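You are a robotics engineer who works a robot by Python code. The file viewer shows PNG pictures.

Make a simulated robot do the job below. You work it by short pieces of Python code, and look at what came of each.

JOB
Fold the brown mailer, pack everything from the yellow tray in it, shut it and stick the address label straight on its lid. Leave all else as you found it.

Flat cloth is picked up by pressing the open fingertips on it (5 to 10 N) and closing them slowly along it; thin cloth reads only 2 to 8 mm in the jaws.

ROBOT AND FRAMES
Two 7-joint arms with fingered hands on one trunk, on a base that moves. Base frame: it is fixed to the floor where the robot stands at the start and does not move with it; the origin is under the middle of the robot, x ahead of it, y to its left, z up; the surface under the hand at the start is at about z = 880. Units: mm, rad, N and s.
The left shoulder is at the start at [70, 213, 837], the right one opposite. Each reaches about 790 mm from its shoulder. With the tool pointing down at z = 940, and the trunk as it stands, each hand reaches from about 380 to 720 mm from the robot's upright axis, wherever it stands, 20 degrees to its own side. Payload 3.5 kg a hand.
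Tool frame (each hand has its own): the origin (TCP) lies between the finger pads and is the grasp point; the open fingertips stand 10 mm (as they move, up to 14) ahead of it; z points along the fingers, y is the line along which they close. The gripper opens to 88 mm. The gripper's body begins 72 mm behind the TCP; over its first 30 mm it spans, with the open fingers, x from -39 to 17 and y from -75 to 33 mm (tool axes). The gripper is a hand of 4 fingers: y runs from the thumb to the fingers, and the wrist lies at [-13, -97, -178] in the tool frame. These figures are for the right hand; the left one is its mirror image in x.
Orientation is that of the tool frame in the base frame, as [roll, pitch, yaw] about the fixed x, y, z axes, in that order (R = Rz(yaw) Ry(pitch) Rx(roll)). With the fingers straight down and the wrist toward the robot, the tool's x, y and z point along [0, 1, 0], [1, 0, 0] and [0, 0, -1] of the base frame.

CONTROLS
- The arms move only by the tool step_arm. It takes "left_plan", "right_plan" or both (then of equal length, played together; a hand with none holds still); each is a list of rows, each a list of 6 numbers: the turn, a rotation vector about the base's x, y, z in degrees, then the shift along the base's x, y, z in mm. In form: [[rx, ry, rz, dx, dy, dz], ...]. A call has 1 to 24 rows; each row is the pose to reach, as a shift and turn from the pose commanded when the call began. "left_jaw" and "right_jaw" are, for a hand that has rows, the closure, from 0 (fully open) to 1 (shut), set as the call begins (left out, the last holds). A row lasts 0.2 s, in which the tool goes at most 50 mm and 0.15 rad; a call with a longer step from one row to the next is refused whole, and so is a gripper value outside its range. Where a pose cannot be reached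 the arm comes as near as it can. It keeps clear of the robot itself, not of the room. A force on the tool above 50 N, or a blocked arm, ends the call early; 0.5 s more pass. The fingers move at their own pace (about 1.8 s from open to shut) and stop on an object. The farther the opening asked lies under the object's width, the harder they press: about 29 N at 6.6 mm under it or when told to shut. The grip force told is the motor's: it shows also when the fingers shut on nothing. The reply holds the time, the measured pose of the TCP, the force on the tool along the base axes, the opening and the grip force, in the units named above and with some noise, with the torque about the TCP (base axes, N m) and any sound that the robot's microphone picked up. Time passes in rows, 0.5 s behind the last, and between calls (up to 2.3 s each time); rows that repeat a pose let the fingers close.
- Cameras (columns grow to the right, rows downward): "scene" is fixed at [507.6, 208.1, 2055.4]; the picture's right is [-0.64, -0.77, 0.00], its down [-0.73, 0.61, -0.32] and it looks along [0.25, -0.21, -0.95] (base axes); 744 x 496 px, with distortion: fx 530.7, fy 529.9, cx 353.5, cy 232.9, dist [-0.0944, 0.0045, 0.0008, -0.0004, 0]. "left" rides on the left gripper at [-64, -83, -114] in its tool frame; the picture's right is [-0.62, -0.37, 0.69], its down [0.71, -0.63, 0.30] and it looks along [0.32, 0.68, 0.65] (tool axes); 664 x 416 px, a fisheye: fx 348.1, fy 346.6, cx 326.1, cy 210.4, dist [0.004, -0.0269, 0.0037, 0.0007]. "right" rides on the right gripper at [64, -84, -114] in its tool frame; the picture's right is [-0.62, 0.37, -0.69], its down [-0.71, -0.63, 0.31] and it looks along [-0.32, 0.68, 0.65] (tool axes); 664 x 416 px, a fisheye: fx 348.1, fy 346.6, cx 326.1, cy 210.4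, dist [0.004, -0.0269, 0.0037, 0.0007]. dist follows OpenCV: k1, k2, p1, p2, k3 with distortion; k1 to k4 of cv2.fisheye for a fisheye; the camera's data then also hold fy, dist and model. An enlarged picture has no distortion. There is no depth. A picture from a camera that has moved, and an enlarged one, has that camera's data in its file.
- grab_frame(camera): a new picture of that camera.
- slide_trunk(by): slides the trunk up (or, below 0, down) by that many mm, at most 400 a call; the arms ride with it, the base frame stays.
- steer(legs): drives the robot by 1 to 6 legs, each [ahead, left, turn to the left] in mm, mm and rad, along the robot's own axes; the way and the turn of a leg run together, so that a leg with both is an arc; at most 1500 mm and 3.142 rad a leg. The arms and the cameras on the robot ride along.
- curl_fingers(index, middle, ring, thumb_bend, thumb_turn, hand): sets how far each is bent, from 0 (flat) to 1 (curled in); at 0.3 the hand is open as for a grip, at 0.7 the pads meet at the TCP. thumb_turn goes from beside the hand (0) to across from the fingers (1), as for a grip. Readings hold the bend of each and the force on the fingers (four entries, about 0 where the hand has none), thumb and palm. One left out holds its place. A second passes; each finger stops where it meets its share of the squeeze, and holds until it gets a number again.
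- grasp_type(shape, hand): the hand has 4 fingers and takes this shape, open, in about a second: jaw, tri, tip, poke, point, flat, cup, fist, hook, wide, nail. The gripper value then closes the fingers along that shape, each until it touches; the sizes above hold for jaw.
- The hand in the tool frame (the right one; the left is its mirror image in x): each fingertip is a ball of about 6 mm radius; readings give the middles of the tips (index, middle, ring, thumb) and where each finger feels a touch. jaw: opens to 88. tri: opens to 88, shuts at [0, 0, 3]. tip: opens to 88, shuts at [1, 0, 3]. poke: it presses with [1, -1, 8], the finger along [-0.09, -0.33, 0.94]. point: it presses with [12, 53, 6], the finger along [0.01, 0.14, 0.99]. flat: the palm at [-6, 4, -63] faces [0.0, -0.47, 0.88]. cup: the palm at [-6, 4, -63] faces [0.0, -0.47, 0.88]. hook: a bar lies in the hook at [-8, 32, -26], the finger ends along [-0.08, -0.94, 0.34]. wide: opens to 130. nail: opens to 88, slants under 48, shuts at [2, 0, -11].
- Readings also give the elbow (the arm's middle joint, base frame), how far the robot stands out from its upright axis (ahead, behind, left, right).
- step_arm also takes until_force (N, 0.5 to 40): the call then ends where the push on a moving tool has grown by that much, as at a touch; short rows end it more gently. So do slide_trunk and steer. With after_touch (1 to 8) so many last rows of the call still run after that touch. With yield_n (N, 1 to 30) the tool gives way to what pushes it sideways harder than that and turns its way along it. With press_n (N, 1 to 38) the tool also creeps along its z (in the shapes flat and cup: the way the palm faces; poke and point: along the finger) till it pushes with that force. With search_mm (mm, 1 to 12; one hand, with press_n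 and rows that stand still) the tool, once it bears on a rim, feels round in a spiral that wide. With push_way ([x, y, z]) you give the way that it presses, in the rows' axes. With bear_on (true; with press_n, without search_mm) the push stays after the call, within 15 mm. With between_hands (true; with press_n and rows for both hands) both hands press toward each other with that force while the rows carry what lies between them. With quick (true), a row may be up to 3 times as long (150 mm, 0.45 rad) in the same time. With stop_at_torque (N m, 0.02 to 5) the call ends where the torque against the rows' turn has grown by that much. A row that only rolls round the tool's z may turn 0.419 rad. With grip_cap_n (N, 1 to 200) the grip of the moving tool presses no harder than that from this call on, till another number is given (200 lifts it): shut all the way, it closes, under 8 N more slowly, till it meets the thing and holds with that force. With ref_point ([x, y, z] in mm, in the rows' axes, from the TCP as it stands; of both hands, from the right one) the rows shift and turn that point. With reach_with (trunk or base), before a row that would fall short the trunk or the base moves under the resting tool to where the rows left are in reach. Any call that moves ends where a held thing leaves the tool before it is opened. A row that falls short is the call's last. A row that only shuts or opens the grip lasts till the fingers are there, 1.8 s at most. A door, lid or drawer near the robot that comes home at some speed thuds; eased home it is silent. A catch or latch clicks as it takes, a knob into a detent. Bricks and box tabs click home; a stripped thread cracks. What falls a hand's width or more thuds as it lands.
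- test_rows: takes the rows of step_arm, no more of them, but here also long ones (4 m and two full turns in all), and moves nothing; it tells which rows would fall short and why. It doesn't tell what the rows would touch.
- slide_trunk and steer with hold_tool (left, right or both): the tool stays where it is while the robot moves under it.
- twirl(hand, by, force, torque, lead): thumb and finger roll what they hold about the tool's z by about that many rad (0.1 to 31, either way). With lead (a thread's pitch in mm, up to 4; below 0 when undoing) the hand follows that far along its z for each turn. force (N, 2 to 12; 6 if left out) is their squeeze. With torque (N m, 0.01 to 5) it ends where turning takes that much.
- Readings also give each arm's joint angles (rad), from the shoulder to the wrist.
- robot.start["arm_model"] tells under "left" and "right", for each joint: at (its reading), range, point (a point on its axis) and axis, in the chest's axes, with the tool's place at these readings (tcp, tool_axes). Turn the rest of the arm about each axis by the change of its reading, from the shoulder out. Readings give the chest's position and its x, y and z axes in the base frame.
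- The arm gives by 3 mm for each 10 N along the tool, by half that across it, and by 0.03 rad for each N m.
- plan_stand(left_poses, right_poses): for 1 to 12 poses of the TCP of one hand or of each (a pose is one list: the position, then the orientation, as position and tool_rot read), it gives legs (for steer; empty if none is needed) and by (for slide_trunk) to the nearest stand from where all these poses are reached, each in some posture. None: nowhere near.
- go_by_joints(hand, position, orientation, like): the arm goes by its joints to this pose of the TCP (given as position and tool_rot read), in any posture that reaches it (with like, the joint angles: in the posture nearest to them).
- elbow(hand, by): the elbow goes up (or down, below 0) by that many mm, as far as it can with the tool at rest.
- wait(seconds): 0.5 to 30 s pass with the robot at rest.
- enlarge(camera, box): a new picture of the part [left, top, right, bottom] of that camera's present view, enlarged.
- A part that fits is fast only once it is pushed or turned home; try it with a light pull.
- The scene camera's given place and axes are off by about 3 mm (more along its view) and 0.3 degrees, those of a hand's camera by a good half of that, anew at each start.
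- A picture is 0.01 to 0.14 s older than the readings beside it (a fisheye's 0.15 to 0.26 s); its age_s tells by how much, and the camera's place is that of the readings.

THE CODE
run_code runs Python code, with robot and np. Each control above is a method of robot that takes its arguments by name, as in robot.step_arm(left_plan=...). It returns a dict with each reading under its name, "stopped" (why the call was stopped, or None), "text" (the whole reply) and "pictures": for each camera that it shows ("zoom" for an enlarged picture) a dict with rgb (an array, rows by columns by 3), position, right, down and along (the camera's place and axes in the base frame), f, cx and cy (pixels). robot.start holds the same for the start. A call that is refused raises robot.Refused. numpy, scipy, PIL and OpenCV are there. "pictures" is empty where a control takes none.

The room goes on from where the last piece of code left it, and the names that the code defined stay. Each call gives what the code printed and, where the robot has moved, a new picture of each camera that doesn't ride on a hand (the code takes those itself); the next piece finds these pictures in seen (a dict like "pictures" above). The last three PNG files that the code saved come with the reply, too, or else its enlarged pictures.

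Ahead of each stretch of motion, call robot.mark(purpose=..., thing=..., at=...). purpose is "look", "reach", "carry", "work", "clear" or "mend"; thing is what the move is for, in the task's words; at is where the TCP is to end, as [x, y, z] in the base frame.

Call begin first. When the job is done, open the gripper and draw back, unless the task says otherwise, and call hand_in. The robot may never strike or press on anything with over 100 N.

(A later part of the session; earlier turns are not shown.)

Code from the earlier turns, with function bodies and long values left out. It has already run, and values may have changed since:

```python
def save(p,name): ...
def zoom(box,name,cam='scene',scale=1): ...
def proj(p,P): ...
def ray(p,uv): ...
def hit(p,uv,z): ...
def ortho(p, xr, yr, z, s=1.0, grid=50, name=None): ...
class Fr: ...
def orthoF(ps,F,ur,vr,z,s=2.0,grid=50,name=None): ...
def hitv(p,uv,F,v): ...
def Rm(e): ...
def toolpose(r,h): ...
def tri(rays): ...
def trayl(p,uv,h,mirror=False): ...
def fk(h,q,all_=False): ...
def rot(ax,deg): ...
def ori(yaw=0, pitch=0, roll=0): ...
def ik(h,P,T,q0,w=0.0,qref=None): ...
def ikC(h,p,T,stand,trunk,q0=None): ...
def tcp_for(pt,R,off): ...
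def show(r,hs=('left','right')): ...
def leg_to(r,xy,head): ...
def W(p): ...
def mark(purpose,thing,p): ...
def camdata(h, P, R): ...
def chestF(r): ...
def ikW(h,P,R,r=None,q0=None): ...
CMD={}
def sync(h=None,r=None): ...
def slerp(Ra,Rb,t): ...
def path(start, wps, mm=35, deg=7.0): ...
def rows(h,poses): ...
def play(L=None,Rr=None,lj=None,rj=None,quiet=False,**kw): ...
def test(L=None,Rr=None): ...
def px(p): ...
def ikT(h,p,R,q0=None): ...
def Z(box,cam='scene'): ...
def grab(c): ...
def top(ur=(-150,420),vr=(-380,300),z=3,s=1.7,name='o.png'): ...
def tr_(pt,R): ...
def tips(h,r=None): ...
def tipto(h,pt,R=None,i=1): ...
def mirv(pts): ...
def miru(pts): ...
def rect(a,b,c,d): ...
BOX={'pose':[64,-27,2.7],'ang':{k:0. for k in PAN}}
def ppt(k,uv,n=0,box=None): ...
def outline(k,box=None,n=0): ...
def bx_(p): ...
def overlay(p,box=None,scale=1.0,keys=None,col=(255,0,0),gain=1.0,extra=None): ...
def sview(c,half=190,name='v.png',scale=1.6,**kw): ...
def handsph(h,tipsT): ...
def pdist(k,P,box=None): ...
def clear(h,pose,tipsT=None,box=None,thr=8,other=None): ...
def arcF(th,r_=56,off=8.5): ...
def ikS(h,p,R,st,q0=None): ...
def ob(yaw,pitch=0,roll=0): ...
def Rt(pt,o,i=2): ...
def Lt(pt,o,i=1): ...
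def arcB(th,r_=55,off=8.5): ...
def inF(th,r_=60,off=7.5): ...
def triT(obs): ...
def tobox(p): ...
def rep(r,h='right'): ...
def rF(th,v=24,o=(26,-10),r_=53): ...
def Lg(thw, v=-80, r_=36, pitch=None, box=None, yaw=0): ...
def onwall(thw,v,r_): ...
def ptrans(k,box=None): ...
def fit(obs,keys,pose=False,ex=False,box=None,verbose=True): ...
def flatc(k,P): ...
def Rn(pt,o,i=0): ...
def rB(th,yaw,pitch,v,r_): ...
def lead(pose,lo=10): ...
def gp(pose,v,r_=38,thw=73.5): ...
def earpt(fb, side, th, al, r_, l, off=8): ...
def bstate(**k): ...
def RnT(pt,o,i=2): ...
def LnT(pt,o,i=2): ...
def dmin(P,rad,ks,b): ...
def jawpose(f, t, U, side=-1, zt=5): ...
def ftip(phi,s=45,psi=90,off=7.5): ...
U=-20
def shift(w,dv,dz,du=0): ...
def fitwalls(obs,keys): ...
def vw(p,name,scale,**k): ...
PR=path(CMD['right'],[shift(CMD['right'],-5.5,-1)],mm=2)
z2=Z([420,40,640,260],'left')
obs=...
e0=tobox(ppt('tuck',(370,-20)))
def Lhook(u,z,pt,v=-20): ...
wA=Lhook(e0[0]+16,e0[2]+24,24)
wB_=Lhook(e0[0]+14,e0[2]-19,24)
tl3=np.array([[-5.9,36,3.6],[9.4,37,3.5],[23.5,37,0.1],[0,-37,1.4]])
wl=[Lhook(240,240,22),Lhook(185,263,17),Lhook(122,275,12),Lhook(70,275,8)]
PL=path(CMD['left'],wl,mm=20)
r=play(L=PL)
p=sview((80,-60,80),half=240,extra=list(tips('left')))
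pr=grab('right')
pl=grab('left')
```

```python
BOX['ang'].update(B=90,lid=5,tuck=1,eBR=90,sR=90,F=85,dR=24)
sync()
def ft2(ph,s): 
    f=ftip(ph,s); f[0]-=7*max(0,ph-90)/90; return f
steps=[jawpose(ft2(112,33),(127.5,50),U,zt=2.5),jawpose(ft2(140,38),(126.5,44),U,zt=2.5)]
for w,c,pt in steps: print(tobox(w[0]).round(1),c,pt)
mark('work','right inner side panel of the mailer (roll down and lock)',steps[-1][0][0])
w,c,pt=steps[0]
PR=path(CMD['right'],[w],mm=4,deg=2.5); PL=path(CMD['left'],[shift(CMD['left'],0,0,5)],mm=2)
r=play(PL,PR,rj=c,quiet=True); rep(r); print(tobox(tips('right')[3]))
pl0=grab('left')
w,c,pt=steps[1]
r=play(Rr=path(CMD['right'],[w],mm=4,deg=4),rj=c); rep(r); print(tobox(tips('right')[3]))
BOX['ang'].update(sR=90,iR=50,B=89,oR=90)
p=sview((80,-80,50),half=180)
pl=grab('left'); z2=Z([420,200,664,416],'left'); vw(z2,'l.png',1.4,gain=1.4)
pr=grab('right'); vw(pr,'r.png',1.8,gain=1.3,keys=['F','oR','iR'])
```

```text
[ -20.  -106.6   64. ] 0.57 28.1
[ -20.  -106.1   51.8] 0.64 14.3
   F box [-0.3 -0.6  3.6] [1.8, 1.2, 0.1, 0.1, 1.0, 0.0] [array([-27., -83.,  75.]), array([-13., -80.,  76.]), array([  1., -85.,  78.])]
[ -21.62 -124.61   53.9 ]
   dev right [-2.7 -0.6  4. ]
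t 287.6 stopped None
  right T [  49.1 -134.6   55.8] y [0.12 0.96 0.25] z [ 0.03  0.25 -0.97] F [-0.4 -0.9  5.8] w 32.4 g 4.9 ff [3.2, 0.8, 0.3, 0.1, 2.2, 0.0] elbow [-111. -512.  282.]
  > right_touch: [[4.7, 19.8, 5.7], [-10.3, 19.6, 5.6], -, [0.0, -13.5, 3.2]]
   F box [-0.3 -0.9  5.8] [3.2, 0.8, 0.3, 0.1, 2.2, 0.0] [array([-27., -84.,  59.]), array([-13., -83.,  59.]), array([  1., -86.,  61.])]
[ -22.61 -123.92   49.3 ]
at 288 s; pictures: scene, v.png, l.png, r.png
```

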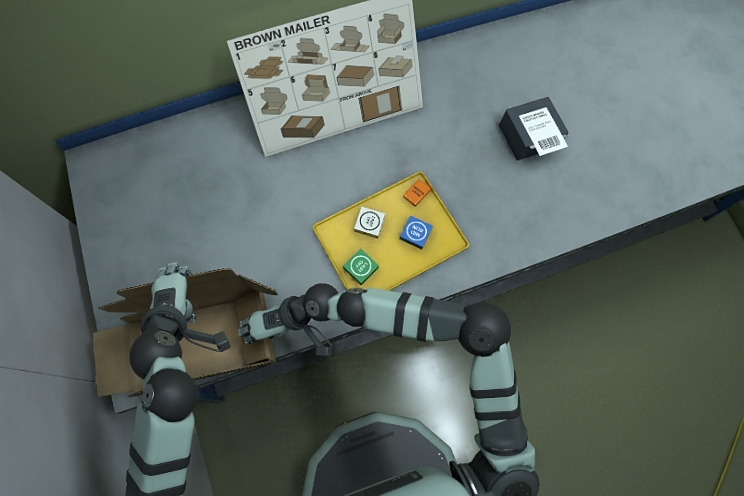

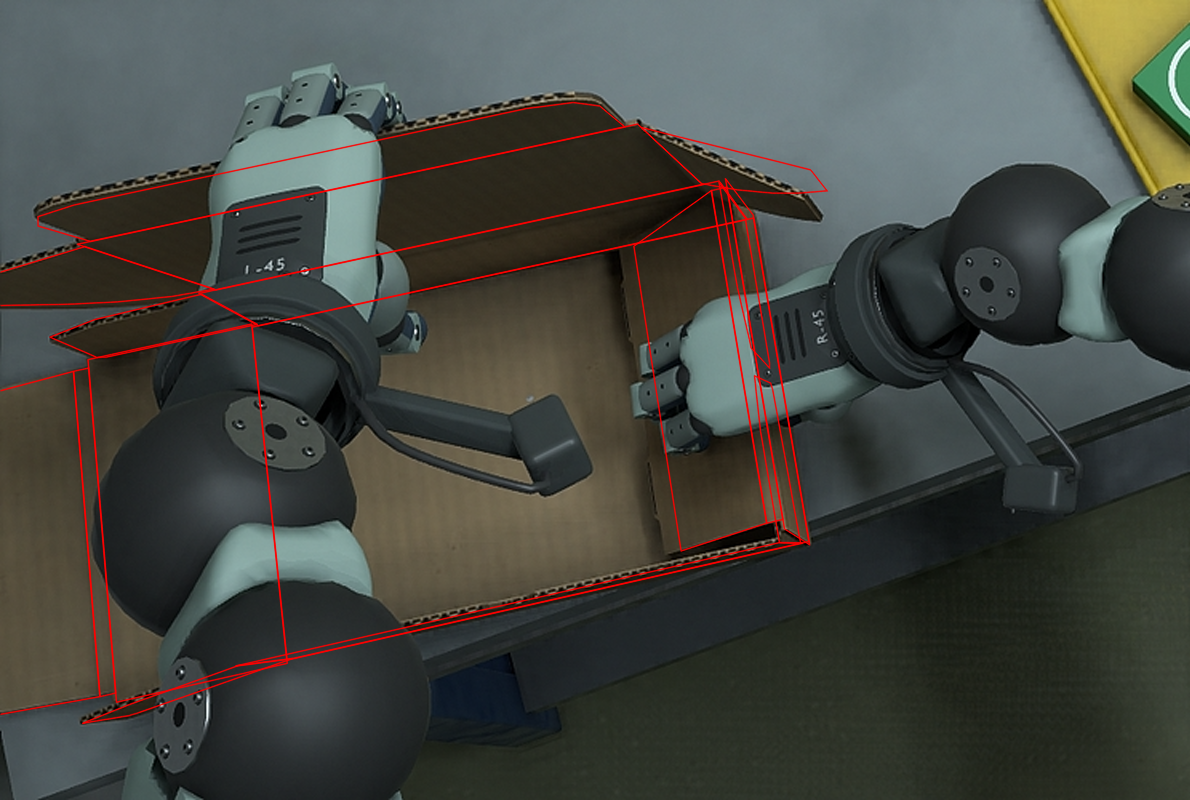

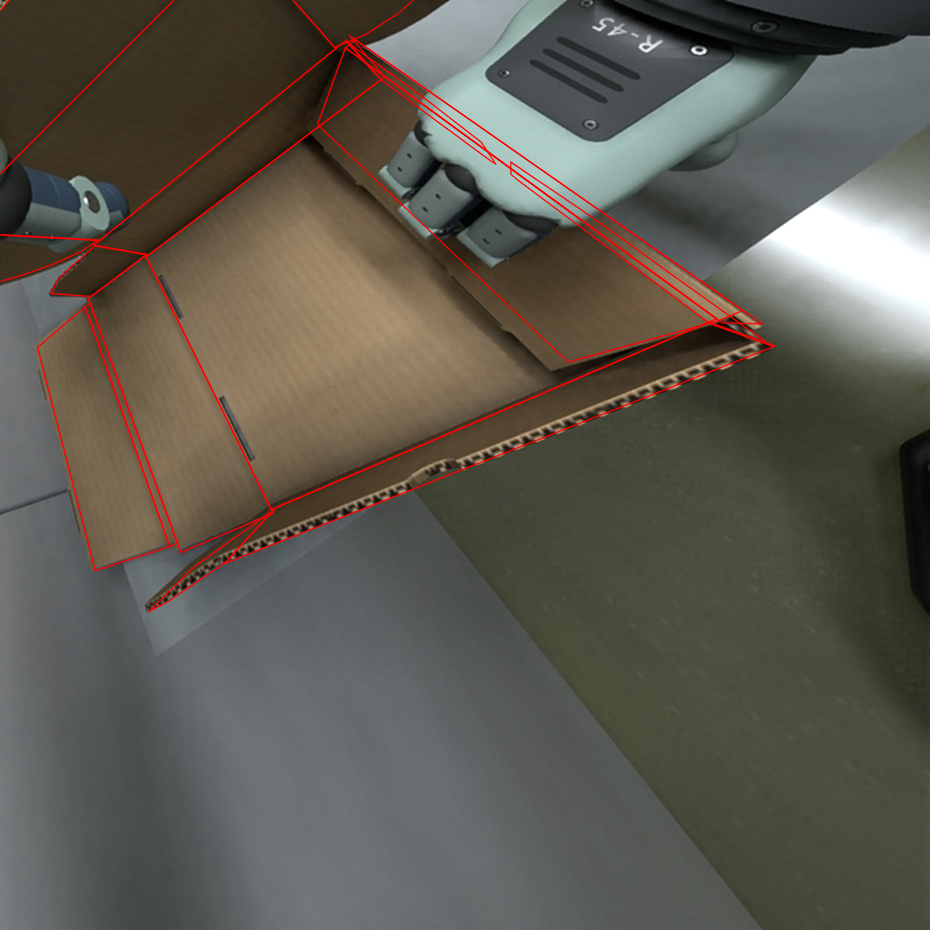

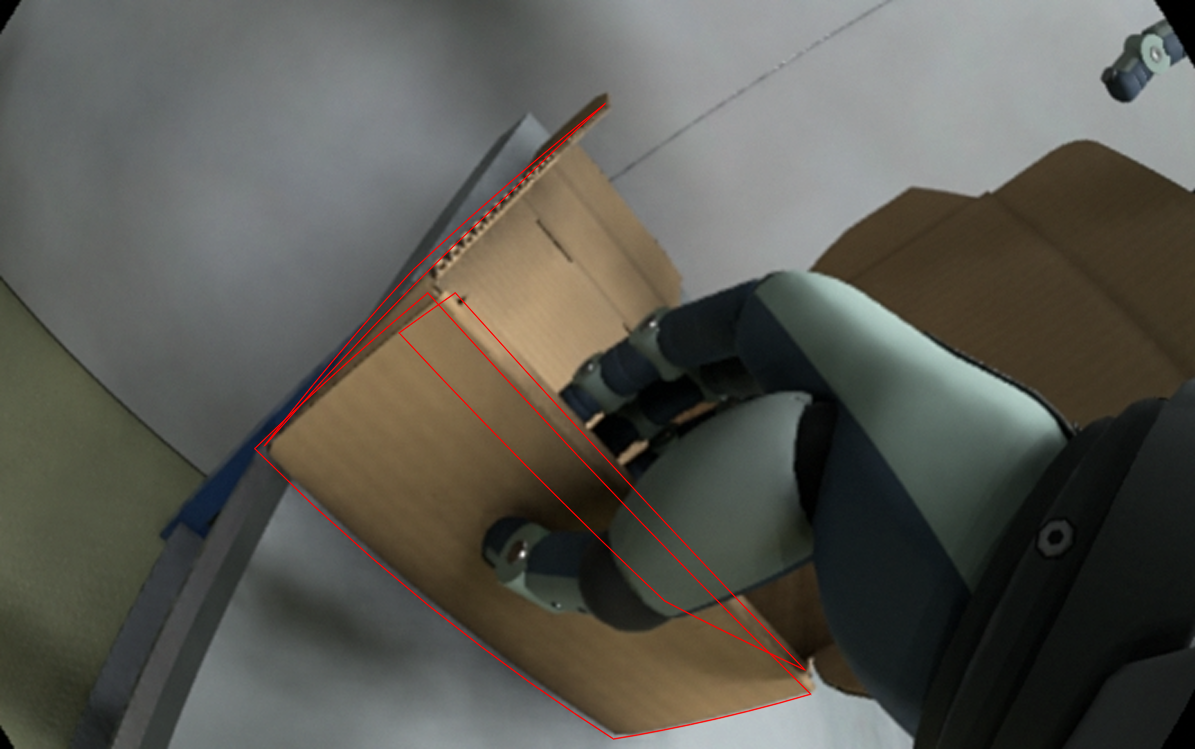

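```python
w,c,pt=jawpose(ft2(162,40),(126,40),U,zt=2.5); print(tobox(w[0]).round(1),c,pt)
r=play(Rr=path(CMD['right'],[w],mm=4,deg=4),rj=c,quiet=True); rep(r); print(tobox(tips('right')[3]))
w=(bx_((U,-115.5,40)),ob(90,0))
r=play(Rr=path(CMD['right'],[w],mm=2,deg=2)+[w]*2,rj=1.0); rep(r); print(tobox(tips('right')[3])); print([l for l in r['text'].split('\n') if 'sound' in l])
BOX['ang'].update(sR=90,iR=90,B=89,oR=90)
p=sview((80,-80,50),half=180)
z2=Z([480,150,664,334],'left'); vw(z2,'l.png',1.4,gain=1.6,keys=['oR','sR','iR'])
pr=grab('right'); vw(pr,'r.png',1.8,gain=1.3,keys=['F','oR','iR'])
```

```text
[ -20.  -110.    44.1] 0.76 5.7
   dev right [-1.3 -0.8  2.7]
   F box [0.1 1.3 2.4] [2.6, 0.5, 0.3, 0.0, 1.4, 0.0] [array([-27., -92.,  46.]), array([-10., -90.,  47.]), array([  2., -92.,  49.])]
[ -20.9  -123.91   44.6 ]
   dev right [-1.1  2.8  5.9]
t 290.6 stopped None
  right T [  49.6 -140.6   45.9] y [0.12 0.99 0.01] z [ 0.    0.01 -1.  ] F [-0.5  2.3  9.5] w 20.4 g 23.0 ff [12.0, 5.9, 1.8, 0.1, 15.9, 0.0] elbow [-121. -469.  306.]
  > right_touch: [[5.1, 13.5, 3.4], [-8.8, 13.6, 3.5], [-22.2, 12.5, 0.6], [0.6, -8.1, 2.0]]
   F box [-0.8  2.2  9.5] [12.0, 5.9, 1.8, 0.1, 15.9, 0.0] [array([-26., -97.,  44.]), array([-12., -96.,  44.]), array([  0., -96.,  47.])]
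[ -20.87 -124.21   44.3 ]
[]
at 291 s; pictures: scene, v.png, l.png, r.png
```

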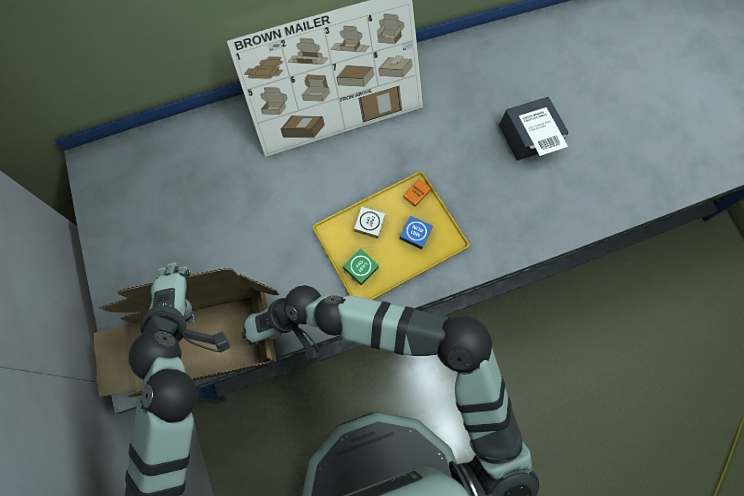

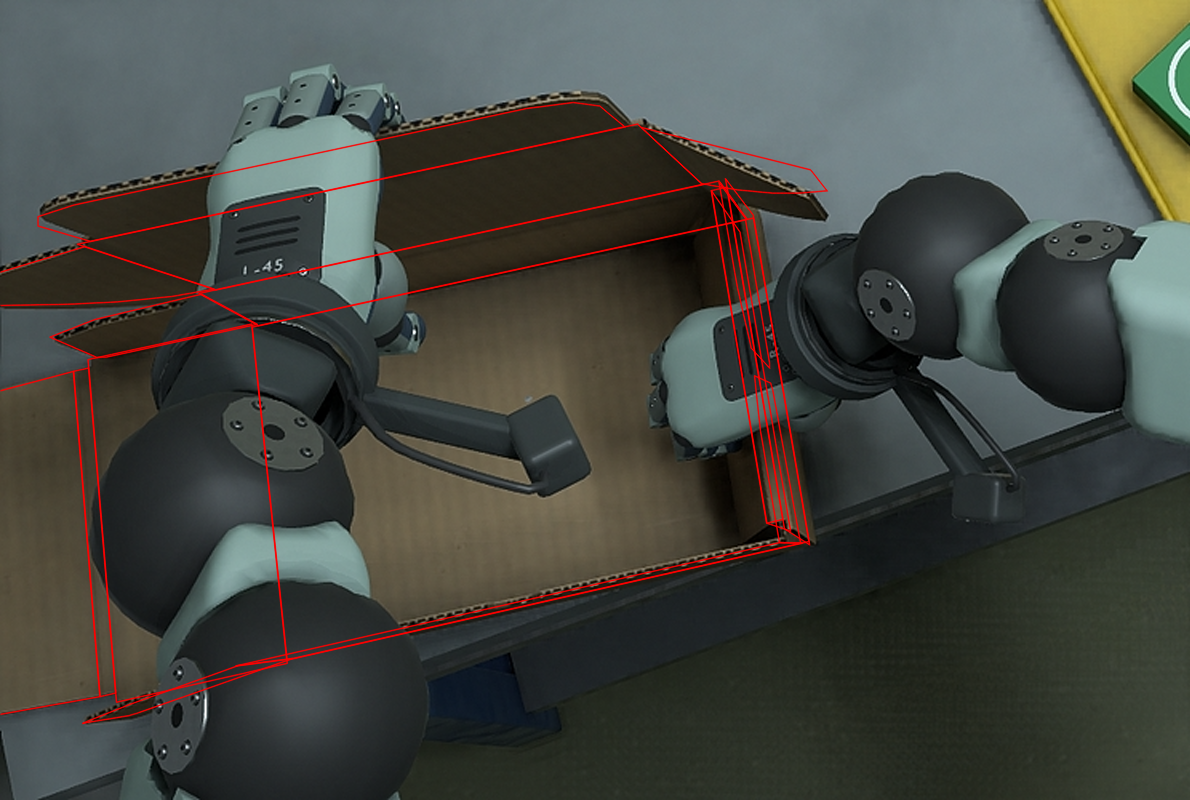

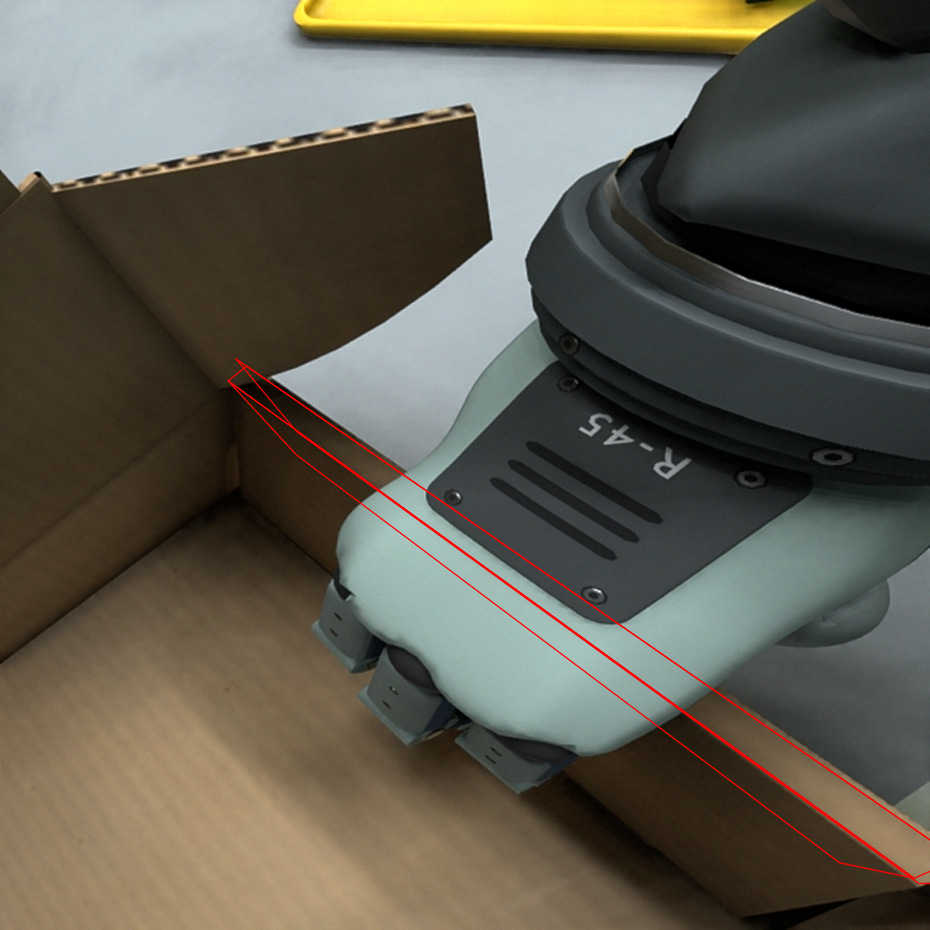

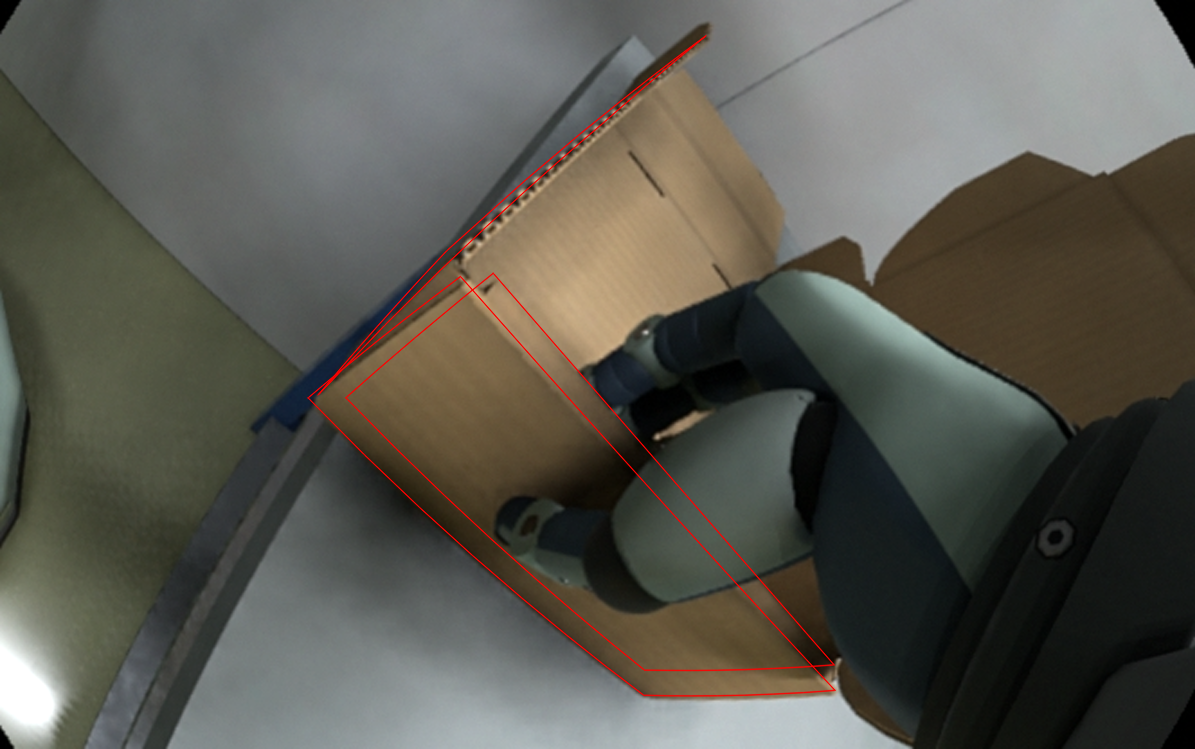

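```python
w=(bx_((U,-114,47)),ob(90,0))
r=play(Rr=path(CMD['right'],[w],mm=2.5)+[w]*4,rj=1.0,grip_cap_n=200); rep(r); print(tobox(tips('right')[3])); print(r['text'][-400:])
z2=Z([440,190,664,400],'left'); vw(z2,'l.png',1.4,gain=1.8,keys=['iR','F'])
```

```text
dev right [-3.4 -0.6  1. ]
t 292.9 stopped None
  right T [  47.4 -142.5   48. ] y [0.13 0.99 0.  ] z [-0.  0. -1.] F [0.2 0.3 1. ] w 15.8 g 28.9 ff [14.9, 7.4, 1.5, 0.0, 23.6, 0.1] elbow [-122. -468.  308.]
  > right_touch: [[6.0, 12.3, 3.0], [-9.2, 12.9, 4.9], [-23.0, 11.4, 0.8], [0.5, -8.4, 1.8]]
   F box [0.2 0.3 1. ] [14.9, 7.4, 1.5, 0.0, 23.6, 0.1] [array([ -29., -100.,   45.]), array([-14., -99.,  45.]), array([  -0., -100.,   49.])]
[ -24.26 -126.04   46.6 ]
1, 0.34, -0.614, -1.133]
right_elbow: [475.0, 1.1, 1187.0]
right joints allow a turn about the tool's z of: [1.222, -1.047]
trunk travel left (down, up): [-577.0, 263.0]
robot x, y, heading: [248.7, 293.4, -0.354]
stands out: [610.0, 265.0, 414.0, 278.0]
chest position: [255.3, 295.5, 1013.6]
chest axes: [[0.9383, -0.3458, -0.0032], [0.3458, 0.9383, -0.001], [0.0033, -0.0002, 1.0]]
stops so far: 3
at 293 s; pictures: scene, l.png
```

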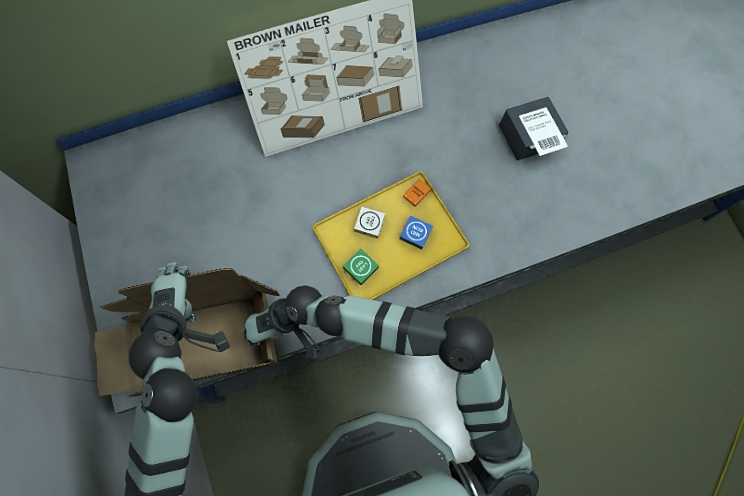

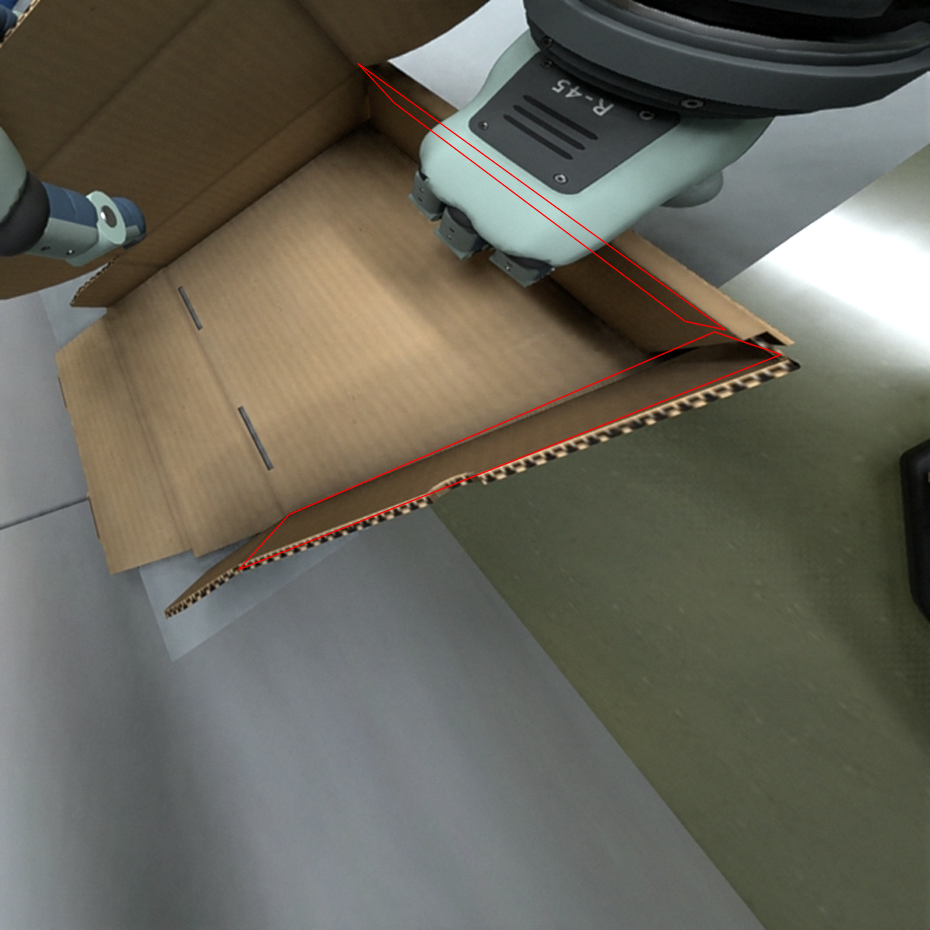

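```python
z1=Z([570,235,650,315],'left'); vw(z1,'l.png',1.3,gain=1.8,keys=[])
z2=Z([215,110,315,210],'right'); vw(z2,'r.png',1.3,gain=1.3,keys=[])
sc=grab('scene'); uv=proj(sc,W(bx_((0,-110,40)))); z3=Z([uv[0]-62,uv[1]-48,uv[0]+62,uv[1]+48]); vw(z3,'v.png',1.6,gain=1.6,keys=[])
```

```text
at 293 s; pictures: l.png, r.png, v.png
```

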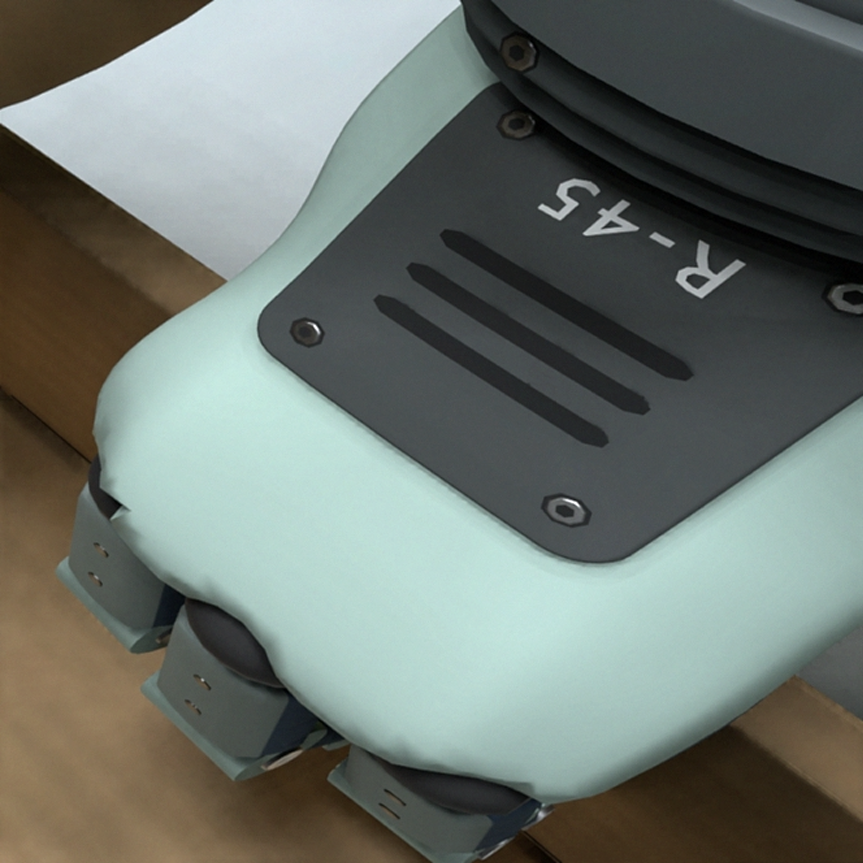

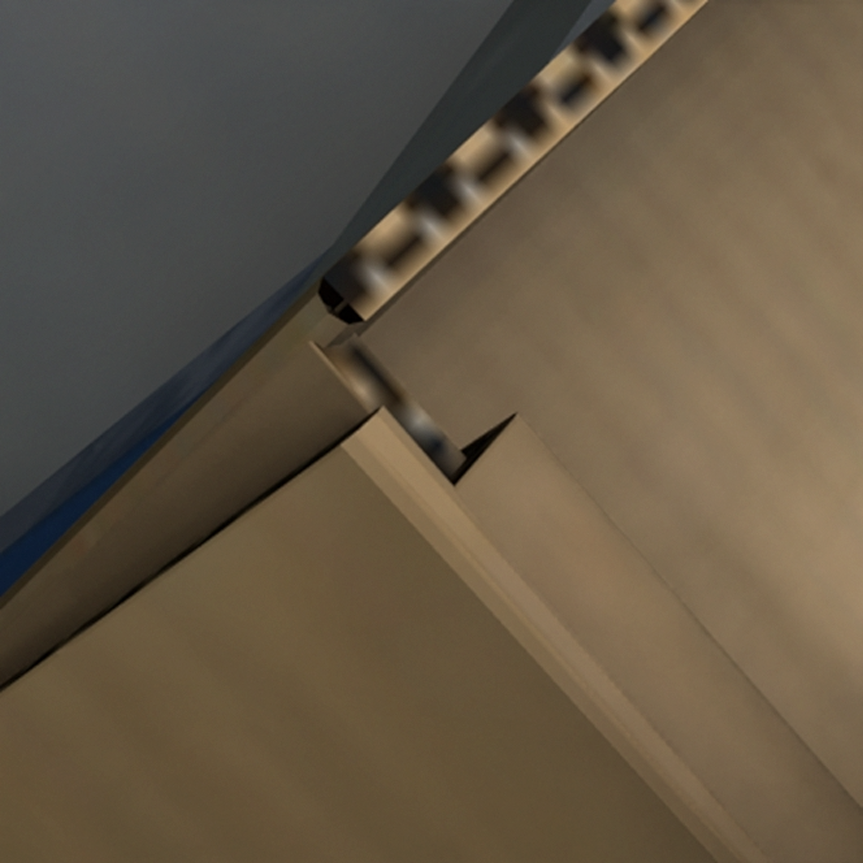

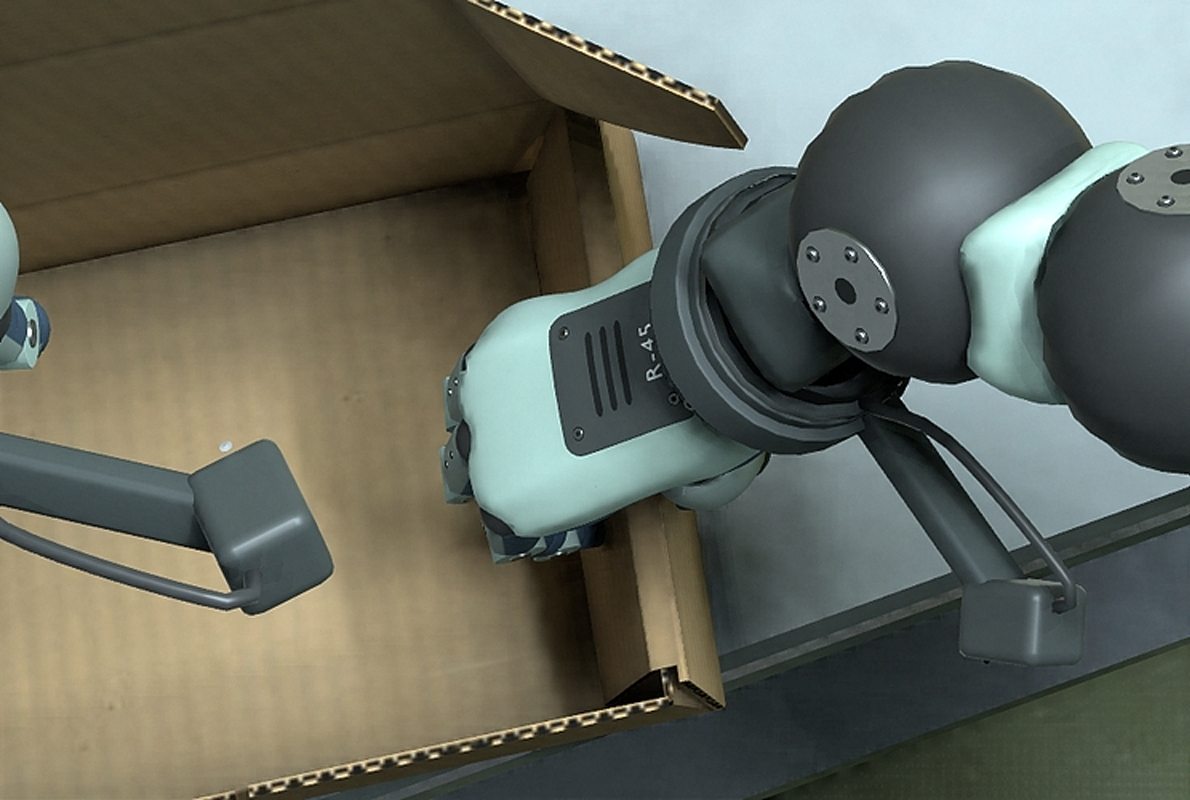

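```python
TLS=np.array([[-6.2,2.6,4],[5.9,0,2.4],[23.4,1.4,0.2],[0.8,0.2,0.1]])
BOX['ang'].update(oR=88,sR=90,iR=80,F=83)
bb=bstate(B=84,lid=0,tuck=0)
sync('right')
for U2,yw,pt in ((27,-84,40),(30,-84,42),(24,-86,42),(33,-82,42)):
    w=(bx_((U2,-88,17)),ob(yw,pt)); s=ikT('left',*w)
    print(U2,yw,pt,clear('left',w,TLS,bb,thr=8,other=('right',CMD['right'])),round(s[1],1),s[0].round(2),s[2].round(0)[:,1].max())
print(CMD)
```

```text
27 -84 40 {'base:idx': 7, 'base:thumb': 8, 'base:mid': 6, 'F:cam': 6, 'iR:idx': 0, 'iR:thumb': 5, 'iR:mid': -1, 'iR:ring': 4, 'other:idx': -11, 'other:palm': -8, 'other:mid': 5} 0.0 [ 1.69  0.9   1.27  1.35  0.1  -1.13 -1.78] 160.0
30 -84 42 {'base:idx': 7, 'base:thumb': 7, 'base:mid': 6, 'F:cam': 8, 'iR:idx': 0, 'iR:thumb': 5, 'iR:mid': 0, 'iR:ring': 5, 'other:idx': -8, 'other:palm': -5} 0.0 [ 1.64  0.9   1.31  1.33  0.08 -1.15 -1.78] 159.0
24 -86 42 {'base:idx': 7, 'base:thumb': 7, 'base:mid': 6, 'F:cam': 7, 'iR:idx': 0, 'iR:thumb': 5, 'iR:mid': -1, 'iR:ring': 4, 'other:idx': -13, 'other:palm': -7, 'other:mid': 3} 0.0 [ 1.65  0.89  1.31  1.32  0.1  -1.18 -1.8 ] 158.0
33 -82 42 {'base:idx': 7, 'base:thumb': 7, 'base:mid': 6, 'F:cam': 6, 'iR:idx': 0, 'iR:thumb': 5, 'iR:mid': 0, 'iR:ring': 6, 'other:idx': -6, 'other:palm': -4} 0.0 [ 1.65  0.91  1.3   1.35  0.05 -1.1  -1.75] 161.0
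{'left': (array([118.45, -54.85, 272.  ]), array([[ 0.13,  0.98,  0.14],
       [ 0.99, -0.13, -0.02],
       [ 0.  ,  0.14, -0.99]])), 'right': (array([  47.4 , -142.48,   48.  ]), array([[-0.99,  0.13, -0.  ],
       [ 0.13,  0.99,  0.  ],
       [ 0.  ,  0.  , -1.  ]]))}
at 293 s; pictures: none, as the robot has not moved
```

```python
sync('left'); pL,RL=CMD['left']; U2=34
wP=(bx_((U2,-72,17)),ob(-83,42))
PL=path(CMD['left'],[shift(CMD['left'],0,12,26)+(14,),shift(CMD['left'],0,36,30)+(14,)],mm=14)
mark('clear','lid of the mailer',PL[-1][0])
r=play(L=PL,quiet=True)
PL=path(CMD['left'],[(bx_((20,-15,300)),ob(-18,12)),(bx_((22,-10,200)),ob(-60,28)),(bx_((U2-4,-20,95)),ob(-83,40)),(bx_((U2,-45,35)),ob(-83,42),25),wP+(15,)],mm=38)
for w in PL[3:]: print(clear('left',w,TLS,bb,thr=8,other=('right',CMD['right'])),end='')
test(L=PL)
mark('reach','right inner side panel of the mailer (foot)',wP[0])
r=play(L=PL,lj=1.0); rep(r,'left'); rep(r)
BOX['ang'].update(B=84,lid=0,tuck=0)
p=sview((80,-60,50),half=200)
pl=grab('left'); vw(pl,'l.png',1.8,gain=1.5,keys=['iR','base','oR','F'])
```

```text
{}{}{}{}{}{}{}{}{}{}{}{}{}{}{'other:idx': 7}{'other:idx': 4}{'base:idx': 7, 'base:thumb': 7, 'base:mid': 6, 'other:idx': 1}every row is in reach
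left fingertips at the last pose, as now bent (base frame): [[801.0, 233.0, 918.0], [814.0, 228.0, 918.0], [828.0, 225.0, 920.0], [825.0, 284.0, 868.0]]
t 298.7 stopped None
  left T [ 109.4 -106.1   18.6] y [-0.   -0.74  0.67] z [ 0.   -0.67 -0.74] F [ 0.1 -0.4 -0.5] w 0.0 g 22.2 ff [0.1, 0.0, 0.1, 0.0, 0.0, 0.0] elbow [-163.  159.  146.]
  > right_touch: [[6.0, 10.3, 2.4], [-8.7, 10.2, 3.0], [-22.4, 8.5, -0.2], [0.9, -8.4, 1.4]]
   F box [ 0.2 -0.4 -0.5] [0.1, 0.0, 0.1, 0.0, 0.0, 0.0] [array([ 29., -72.,  17.]), array([ 44., -72.,  18.]), array([ 56., -70.,  21.])]
   F box [ 1.7 -5.4 -0.2] [12.6, 5.8, 0.9, 0.1, 25.4, 0.1] [array([ -29., -103.,   47.]), array([ -14., -102.,   45.]), array([  -2., -102.,   49.])]
at 300 s; pictures: scene, v.png, l.png
```

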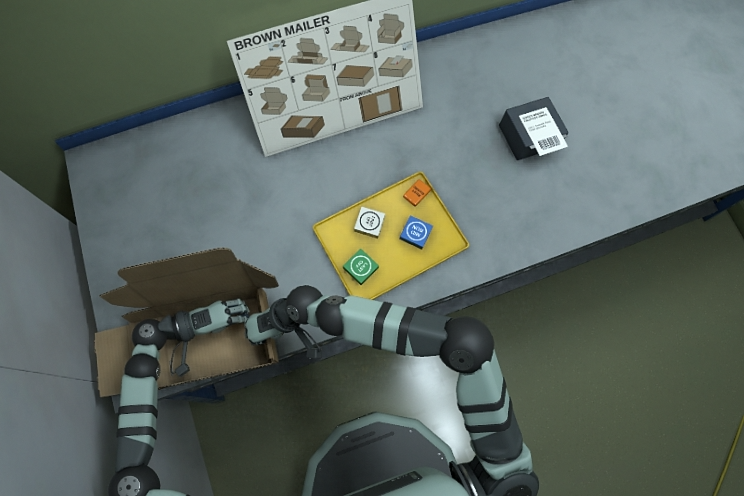

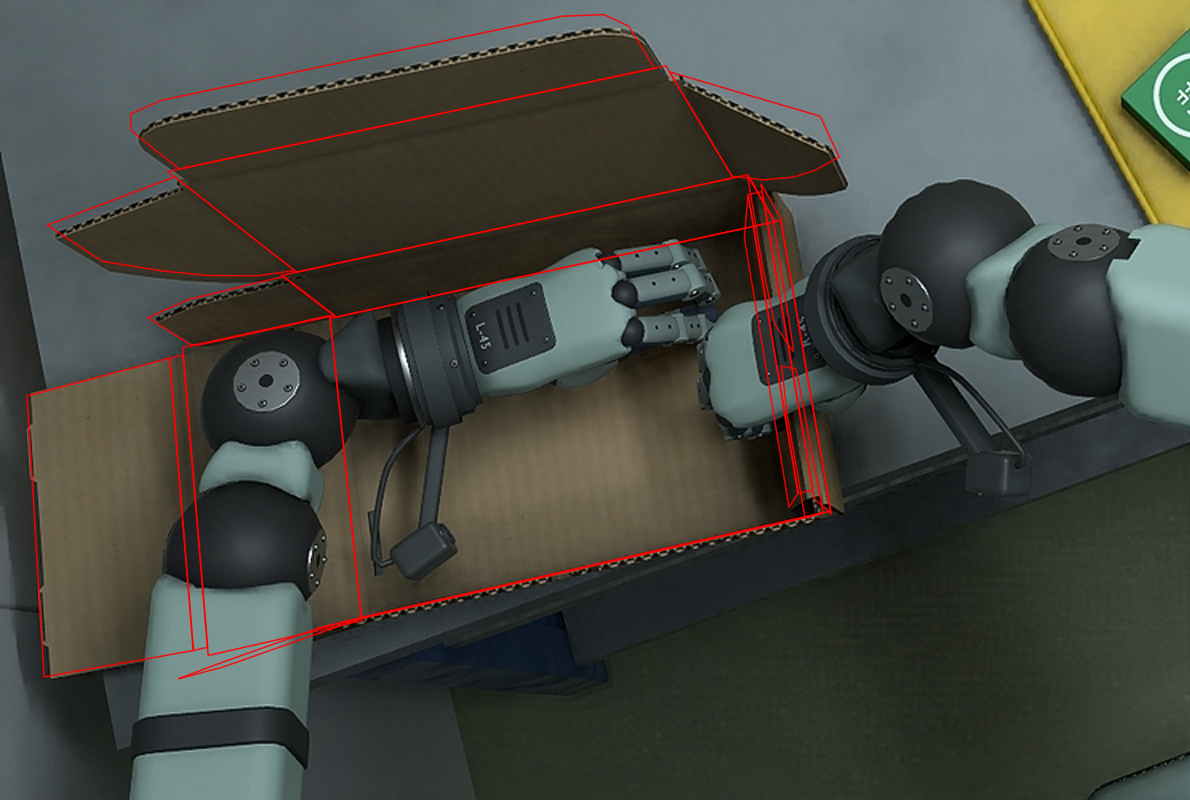

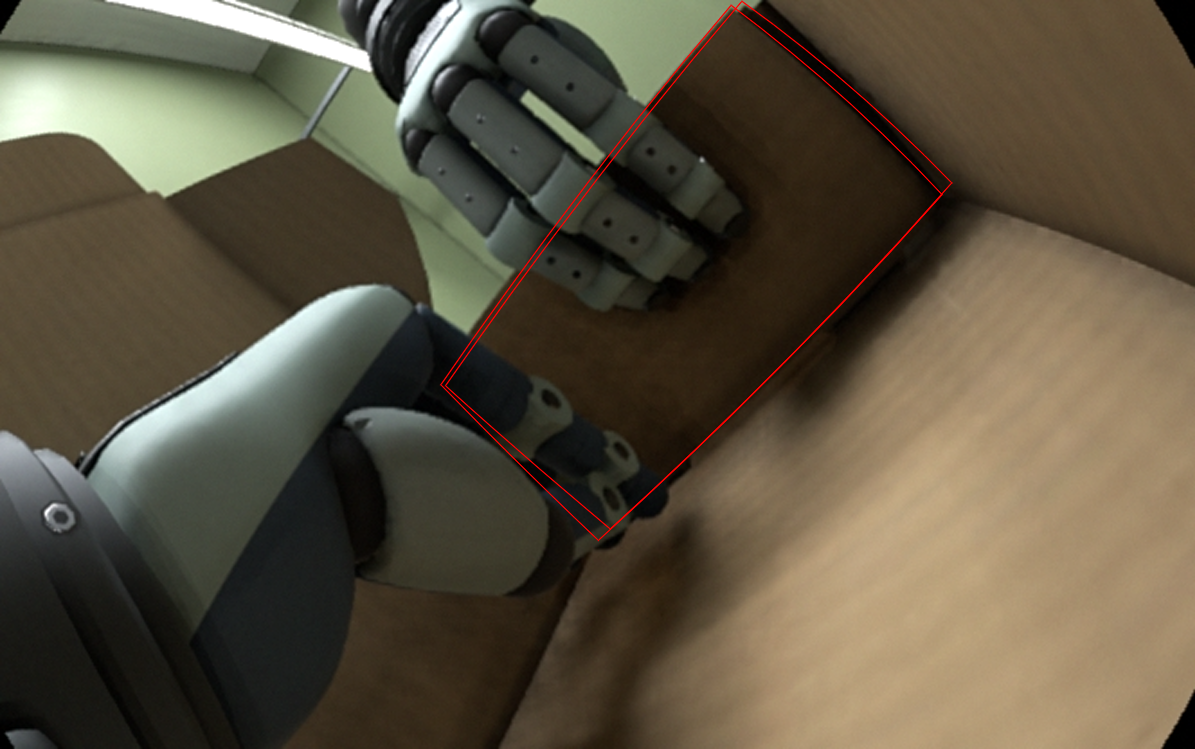

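```python
mark('mend','left forearm off the mailer',CMD['left'][0])
r=robot.elbow(hand='left',by=110); show(r); print(r['text'][:200]); rep(r)
p=sview((80,-20,50),half=220)
```

```text
t 300.9 stopped None
  left T [ 108.9 -113.5   22.5] y [-0.01 -0.74  0.67] z [ 0.01 -0.67 -0.74] F [-0.8 -1.1  3.4] w 0.0 g 5.0 ff [0.0, 0.0, 1.7, 0.0, 0.1, 0.1] elbow [-150.  152.  159.]
  right T [  47.4 -147.4   50.7] y [0.12 0.99 0.01] z [ 0.    0.01 -1.  ] F [ 0.6 -3.5  4.2] w 13.2 g 29.0 ff [12.7, 4.7, 2.7, 0.0, 22.7, 0.0] elbow [-121. -469.  303.]
  > left_touch: [-, -, [26.9, -1.5, 7.1], -]
  > right_touch: [[6.0, 7.3, 2.5], [-8.7, 8.0, 2.4], [-23.3, 8.4, -0.4], [0.3, -5.1, 1.0]]
clock: 300.9
left_position: [813.8, 253.8, 902.0]
left_tool_rot: [2.408, -0.013, -0.356]
left_ft_force: [-1.1, -0.8, 3.4]
left_wrist_torque: [-0.04, -0.04, -0.04]
left_gripper_width: 0.0
left_grasp_fo
   F box [ 1.1 -3.4  4.2] [12.7, 4.7, 2.7, 0.0, 22.7, 0.0] [array([ -29., -109.,   50.]), array([ -14., -108.,   48.]), array([   0., -108.,   52.])]
at 301 s; hardest press of base, trunk or arm so far: 38 N; pictures: scene, v.png
```

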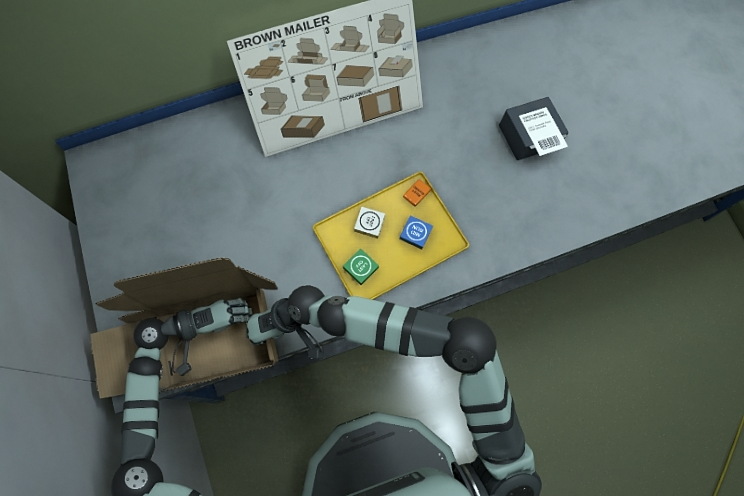

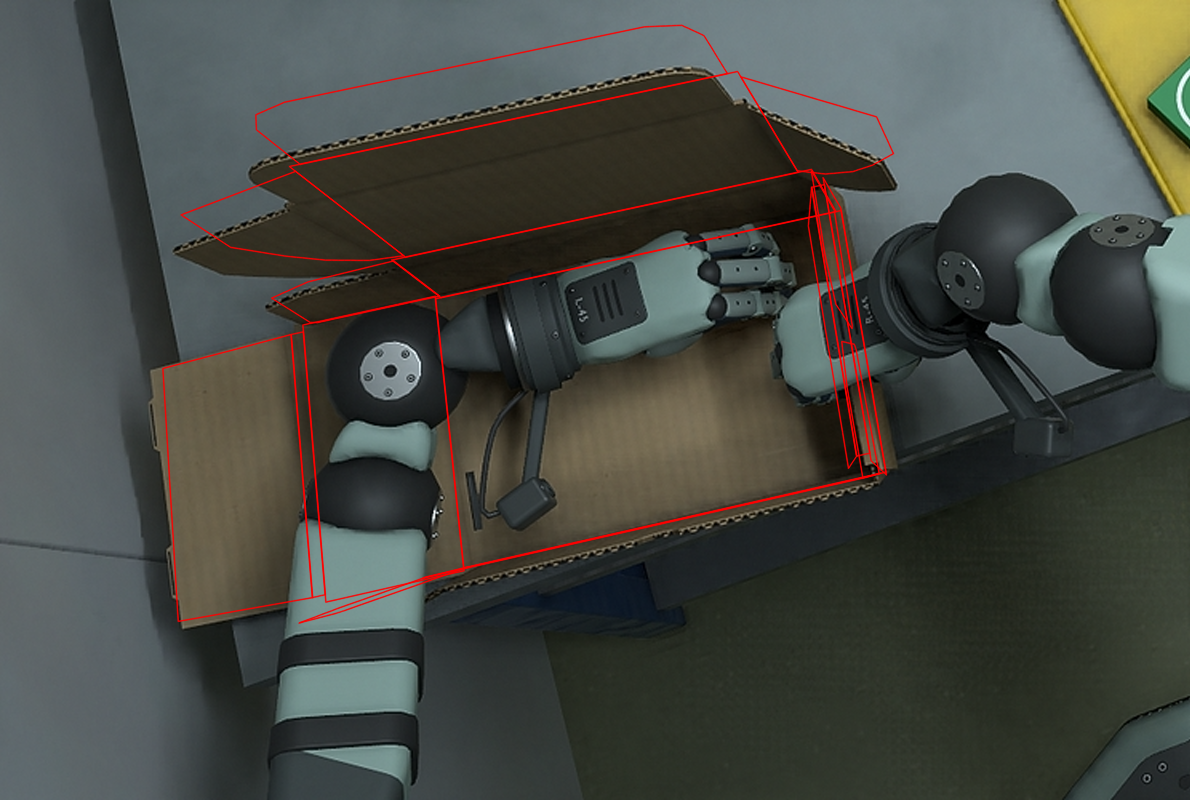

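```python
print(r['text'][200:]); sync('left')
wU=(bx_((U2-2,-52,45)),ob(-83,18))
PL=path(CMD['left'],[wU],mm=8,deg=4); test(L=PL)
r=play(L=PL); rep(r,'left'); show(r,['right']); rep(r)
p=sview((80,-20,50),half=220)
pl=grab('left'); vw(pl,'l.png',1.8,gain=1.5,keys=['iR','base','oR','F'])
pr=grab('right'); vw(pr,'r.png',1.8,gain=1.3,keys=['F','oR','iR','base','eFL'])
```

```text
rce: 5.0
left_shape: jaw
left_bend: [0.71, 0.71, 0.71, 0.71, 1.0]
left_finger forces: [0.0, 0.0, 1.7, 0.0, 0.1, 0.1]
left_fingertips: [[-4.4, -0.9, 1.4], [7.7, 0.9, 2.5], [24.0, 0.3, 1.0], [1.5, 0.9, -0.1]]
left_touch: [-, -, [26.9, -1.5, 7.1], -]
left_joint angles: [1.752, 0.846, 0.981, 1.243, -0.515, -1.162, -1.375]
left_elbow: [662.9, 591.9, 1038.4]
left hand out of reach, approached as far as the arm can: row 1
right_position: [744.4, 243.2, 930.2]
right_tool_rot: [3.135, 0.004, 2.666]
right_ft_force: [-0.6, -3.5, 4.2]
right_wrist_torque: [0.04, -0.03, 0.07]
right_gripper_width: 13.2
right_grasp_force: 29.0
right_shape: jaw
right_bend: [0.68, 0.66, 0.65, 0.65, 1.0]
right_finger forces: [12.7, 4.7, 2.7, 0.0, 22.7, 0.0]
right_fingertips: [[6.2, 10.9, 1.0], [-9.1, 12.1, 2.3], [-23.0, 11.6, -0.8], [-0.4, -7.6, 1.2]]
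right_touch: [[6.0, 7.3, 2.5], [-8.7, 8.0, 2.4], [-23.3, 8.4, -0.4], [0.3, -5.1, 1.0]]
right_joint angles: [2.232, 0.038, 1.04, 1.407, 0.361, -0.621, -1.15]
right_elbow: [475.7, -0.2, 1182.3]
the left forearm leant on something, up to 34 N
trunk travel left (down, up): [-577.0, 263.0]
robot x, y, heading: [248.6, 293.2, -0.356]
stands out: [598.0, 265.0, 489.0, 281.0]
chest position: [250.3, 292.7, 1014.9]
chest axes: [[0.9381, -0.3463, 0.0002], [0.3463, 0.9381, 0.0024], [-0.0011, -0.0022, 1.0]]
hardest press of base, trunk or arm so far: 38 N
stops so far: 3
every row is in reach
left fingertips at the last pose, as now bent (base frame): [[822.0, 286.0, 916.0], [834.0, 279.0, 915.0], [848.0, 277.0, 917.0], [828.0, 283.0, 917.0]]
   dev left [ 0.5  4.5 -6.4]
t 304.8 stopped None
  left T [110.6 -82.3  38.6] y [ 0.01 -0.95  0.31] z [-0.01 -0.31 -0.95] F [ 0.5 -0.6 -0.4] w 0.0 g 17.7 ff [0.0, 0.0, 0.0, 0.1, 0.0, 0.0] elbow [-160.  121.  257.]
  > right_touch: [[11.9, 5.8, 2.4], [-9.5, 5.5, 2.3], [-23.2, 7.1, -1.3], [4.0, -3.5, 2.1]]
   F box [ 0.6 -0.5 -0.4] [0.0, 0.0, 0.0, 0.1, 0.0, 0.0] [array([ 28., -47.,  36.]), array([ 42., -49.,  37.]), array([ 54., -44.,  39.])]
t 304.8 stopped None
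  right T [  46.8 -142.6   47.6] y [0.13 0.99 0.  ] z [-0.  0. -1.] F [-0.7 -0.5 -0.4] w 6.5 g 28.9 ff [16.1, 4.8, 4.0, 0.0, 25.0, 0.1] elbow [-121. -472.  306.]
  > right_touch: [[11.9, 5.8, 2.4], [-9.5, 5.5, 2.3], [-23.2, 7.1, -1.3], [4.0, -3.5, 2.1]]
   F box [-0.6 -0.5 -0.4] [16.1, 4.8, 4.0, 0.0, 25.0, 0.1] [array([ -36., -107.,   46.]), array([ -13., -106.,   44.]), array([  -1., -105.,   49.])]
at 305 s; hardest press of base, trunk or arm so far: 38 N; pictures: scene, v.png, l.png, r.png
```

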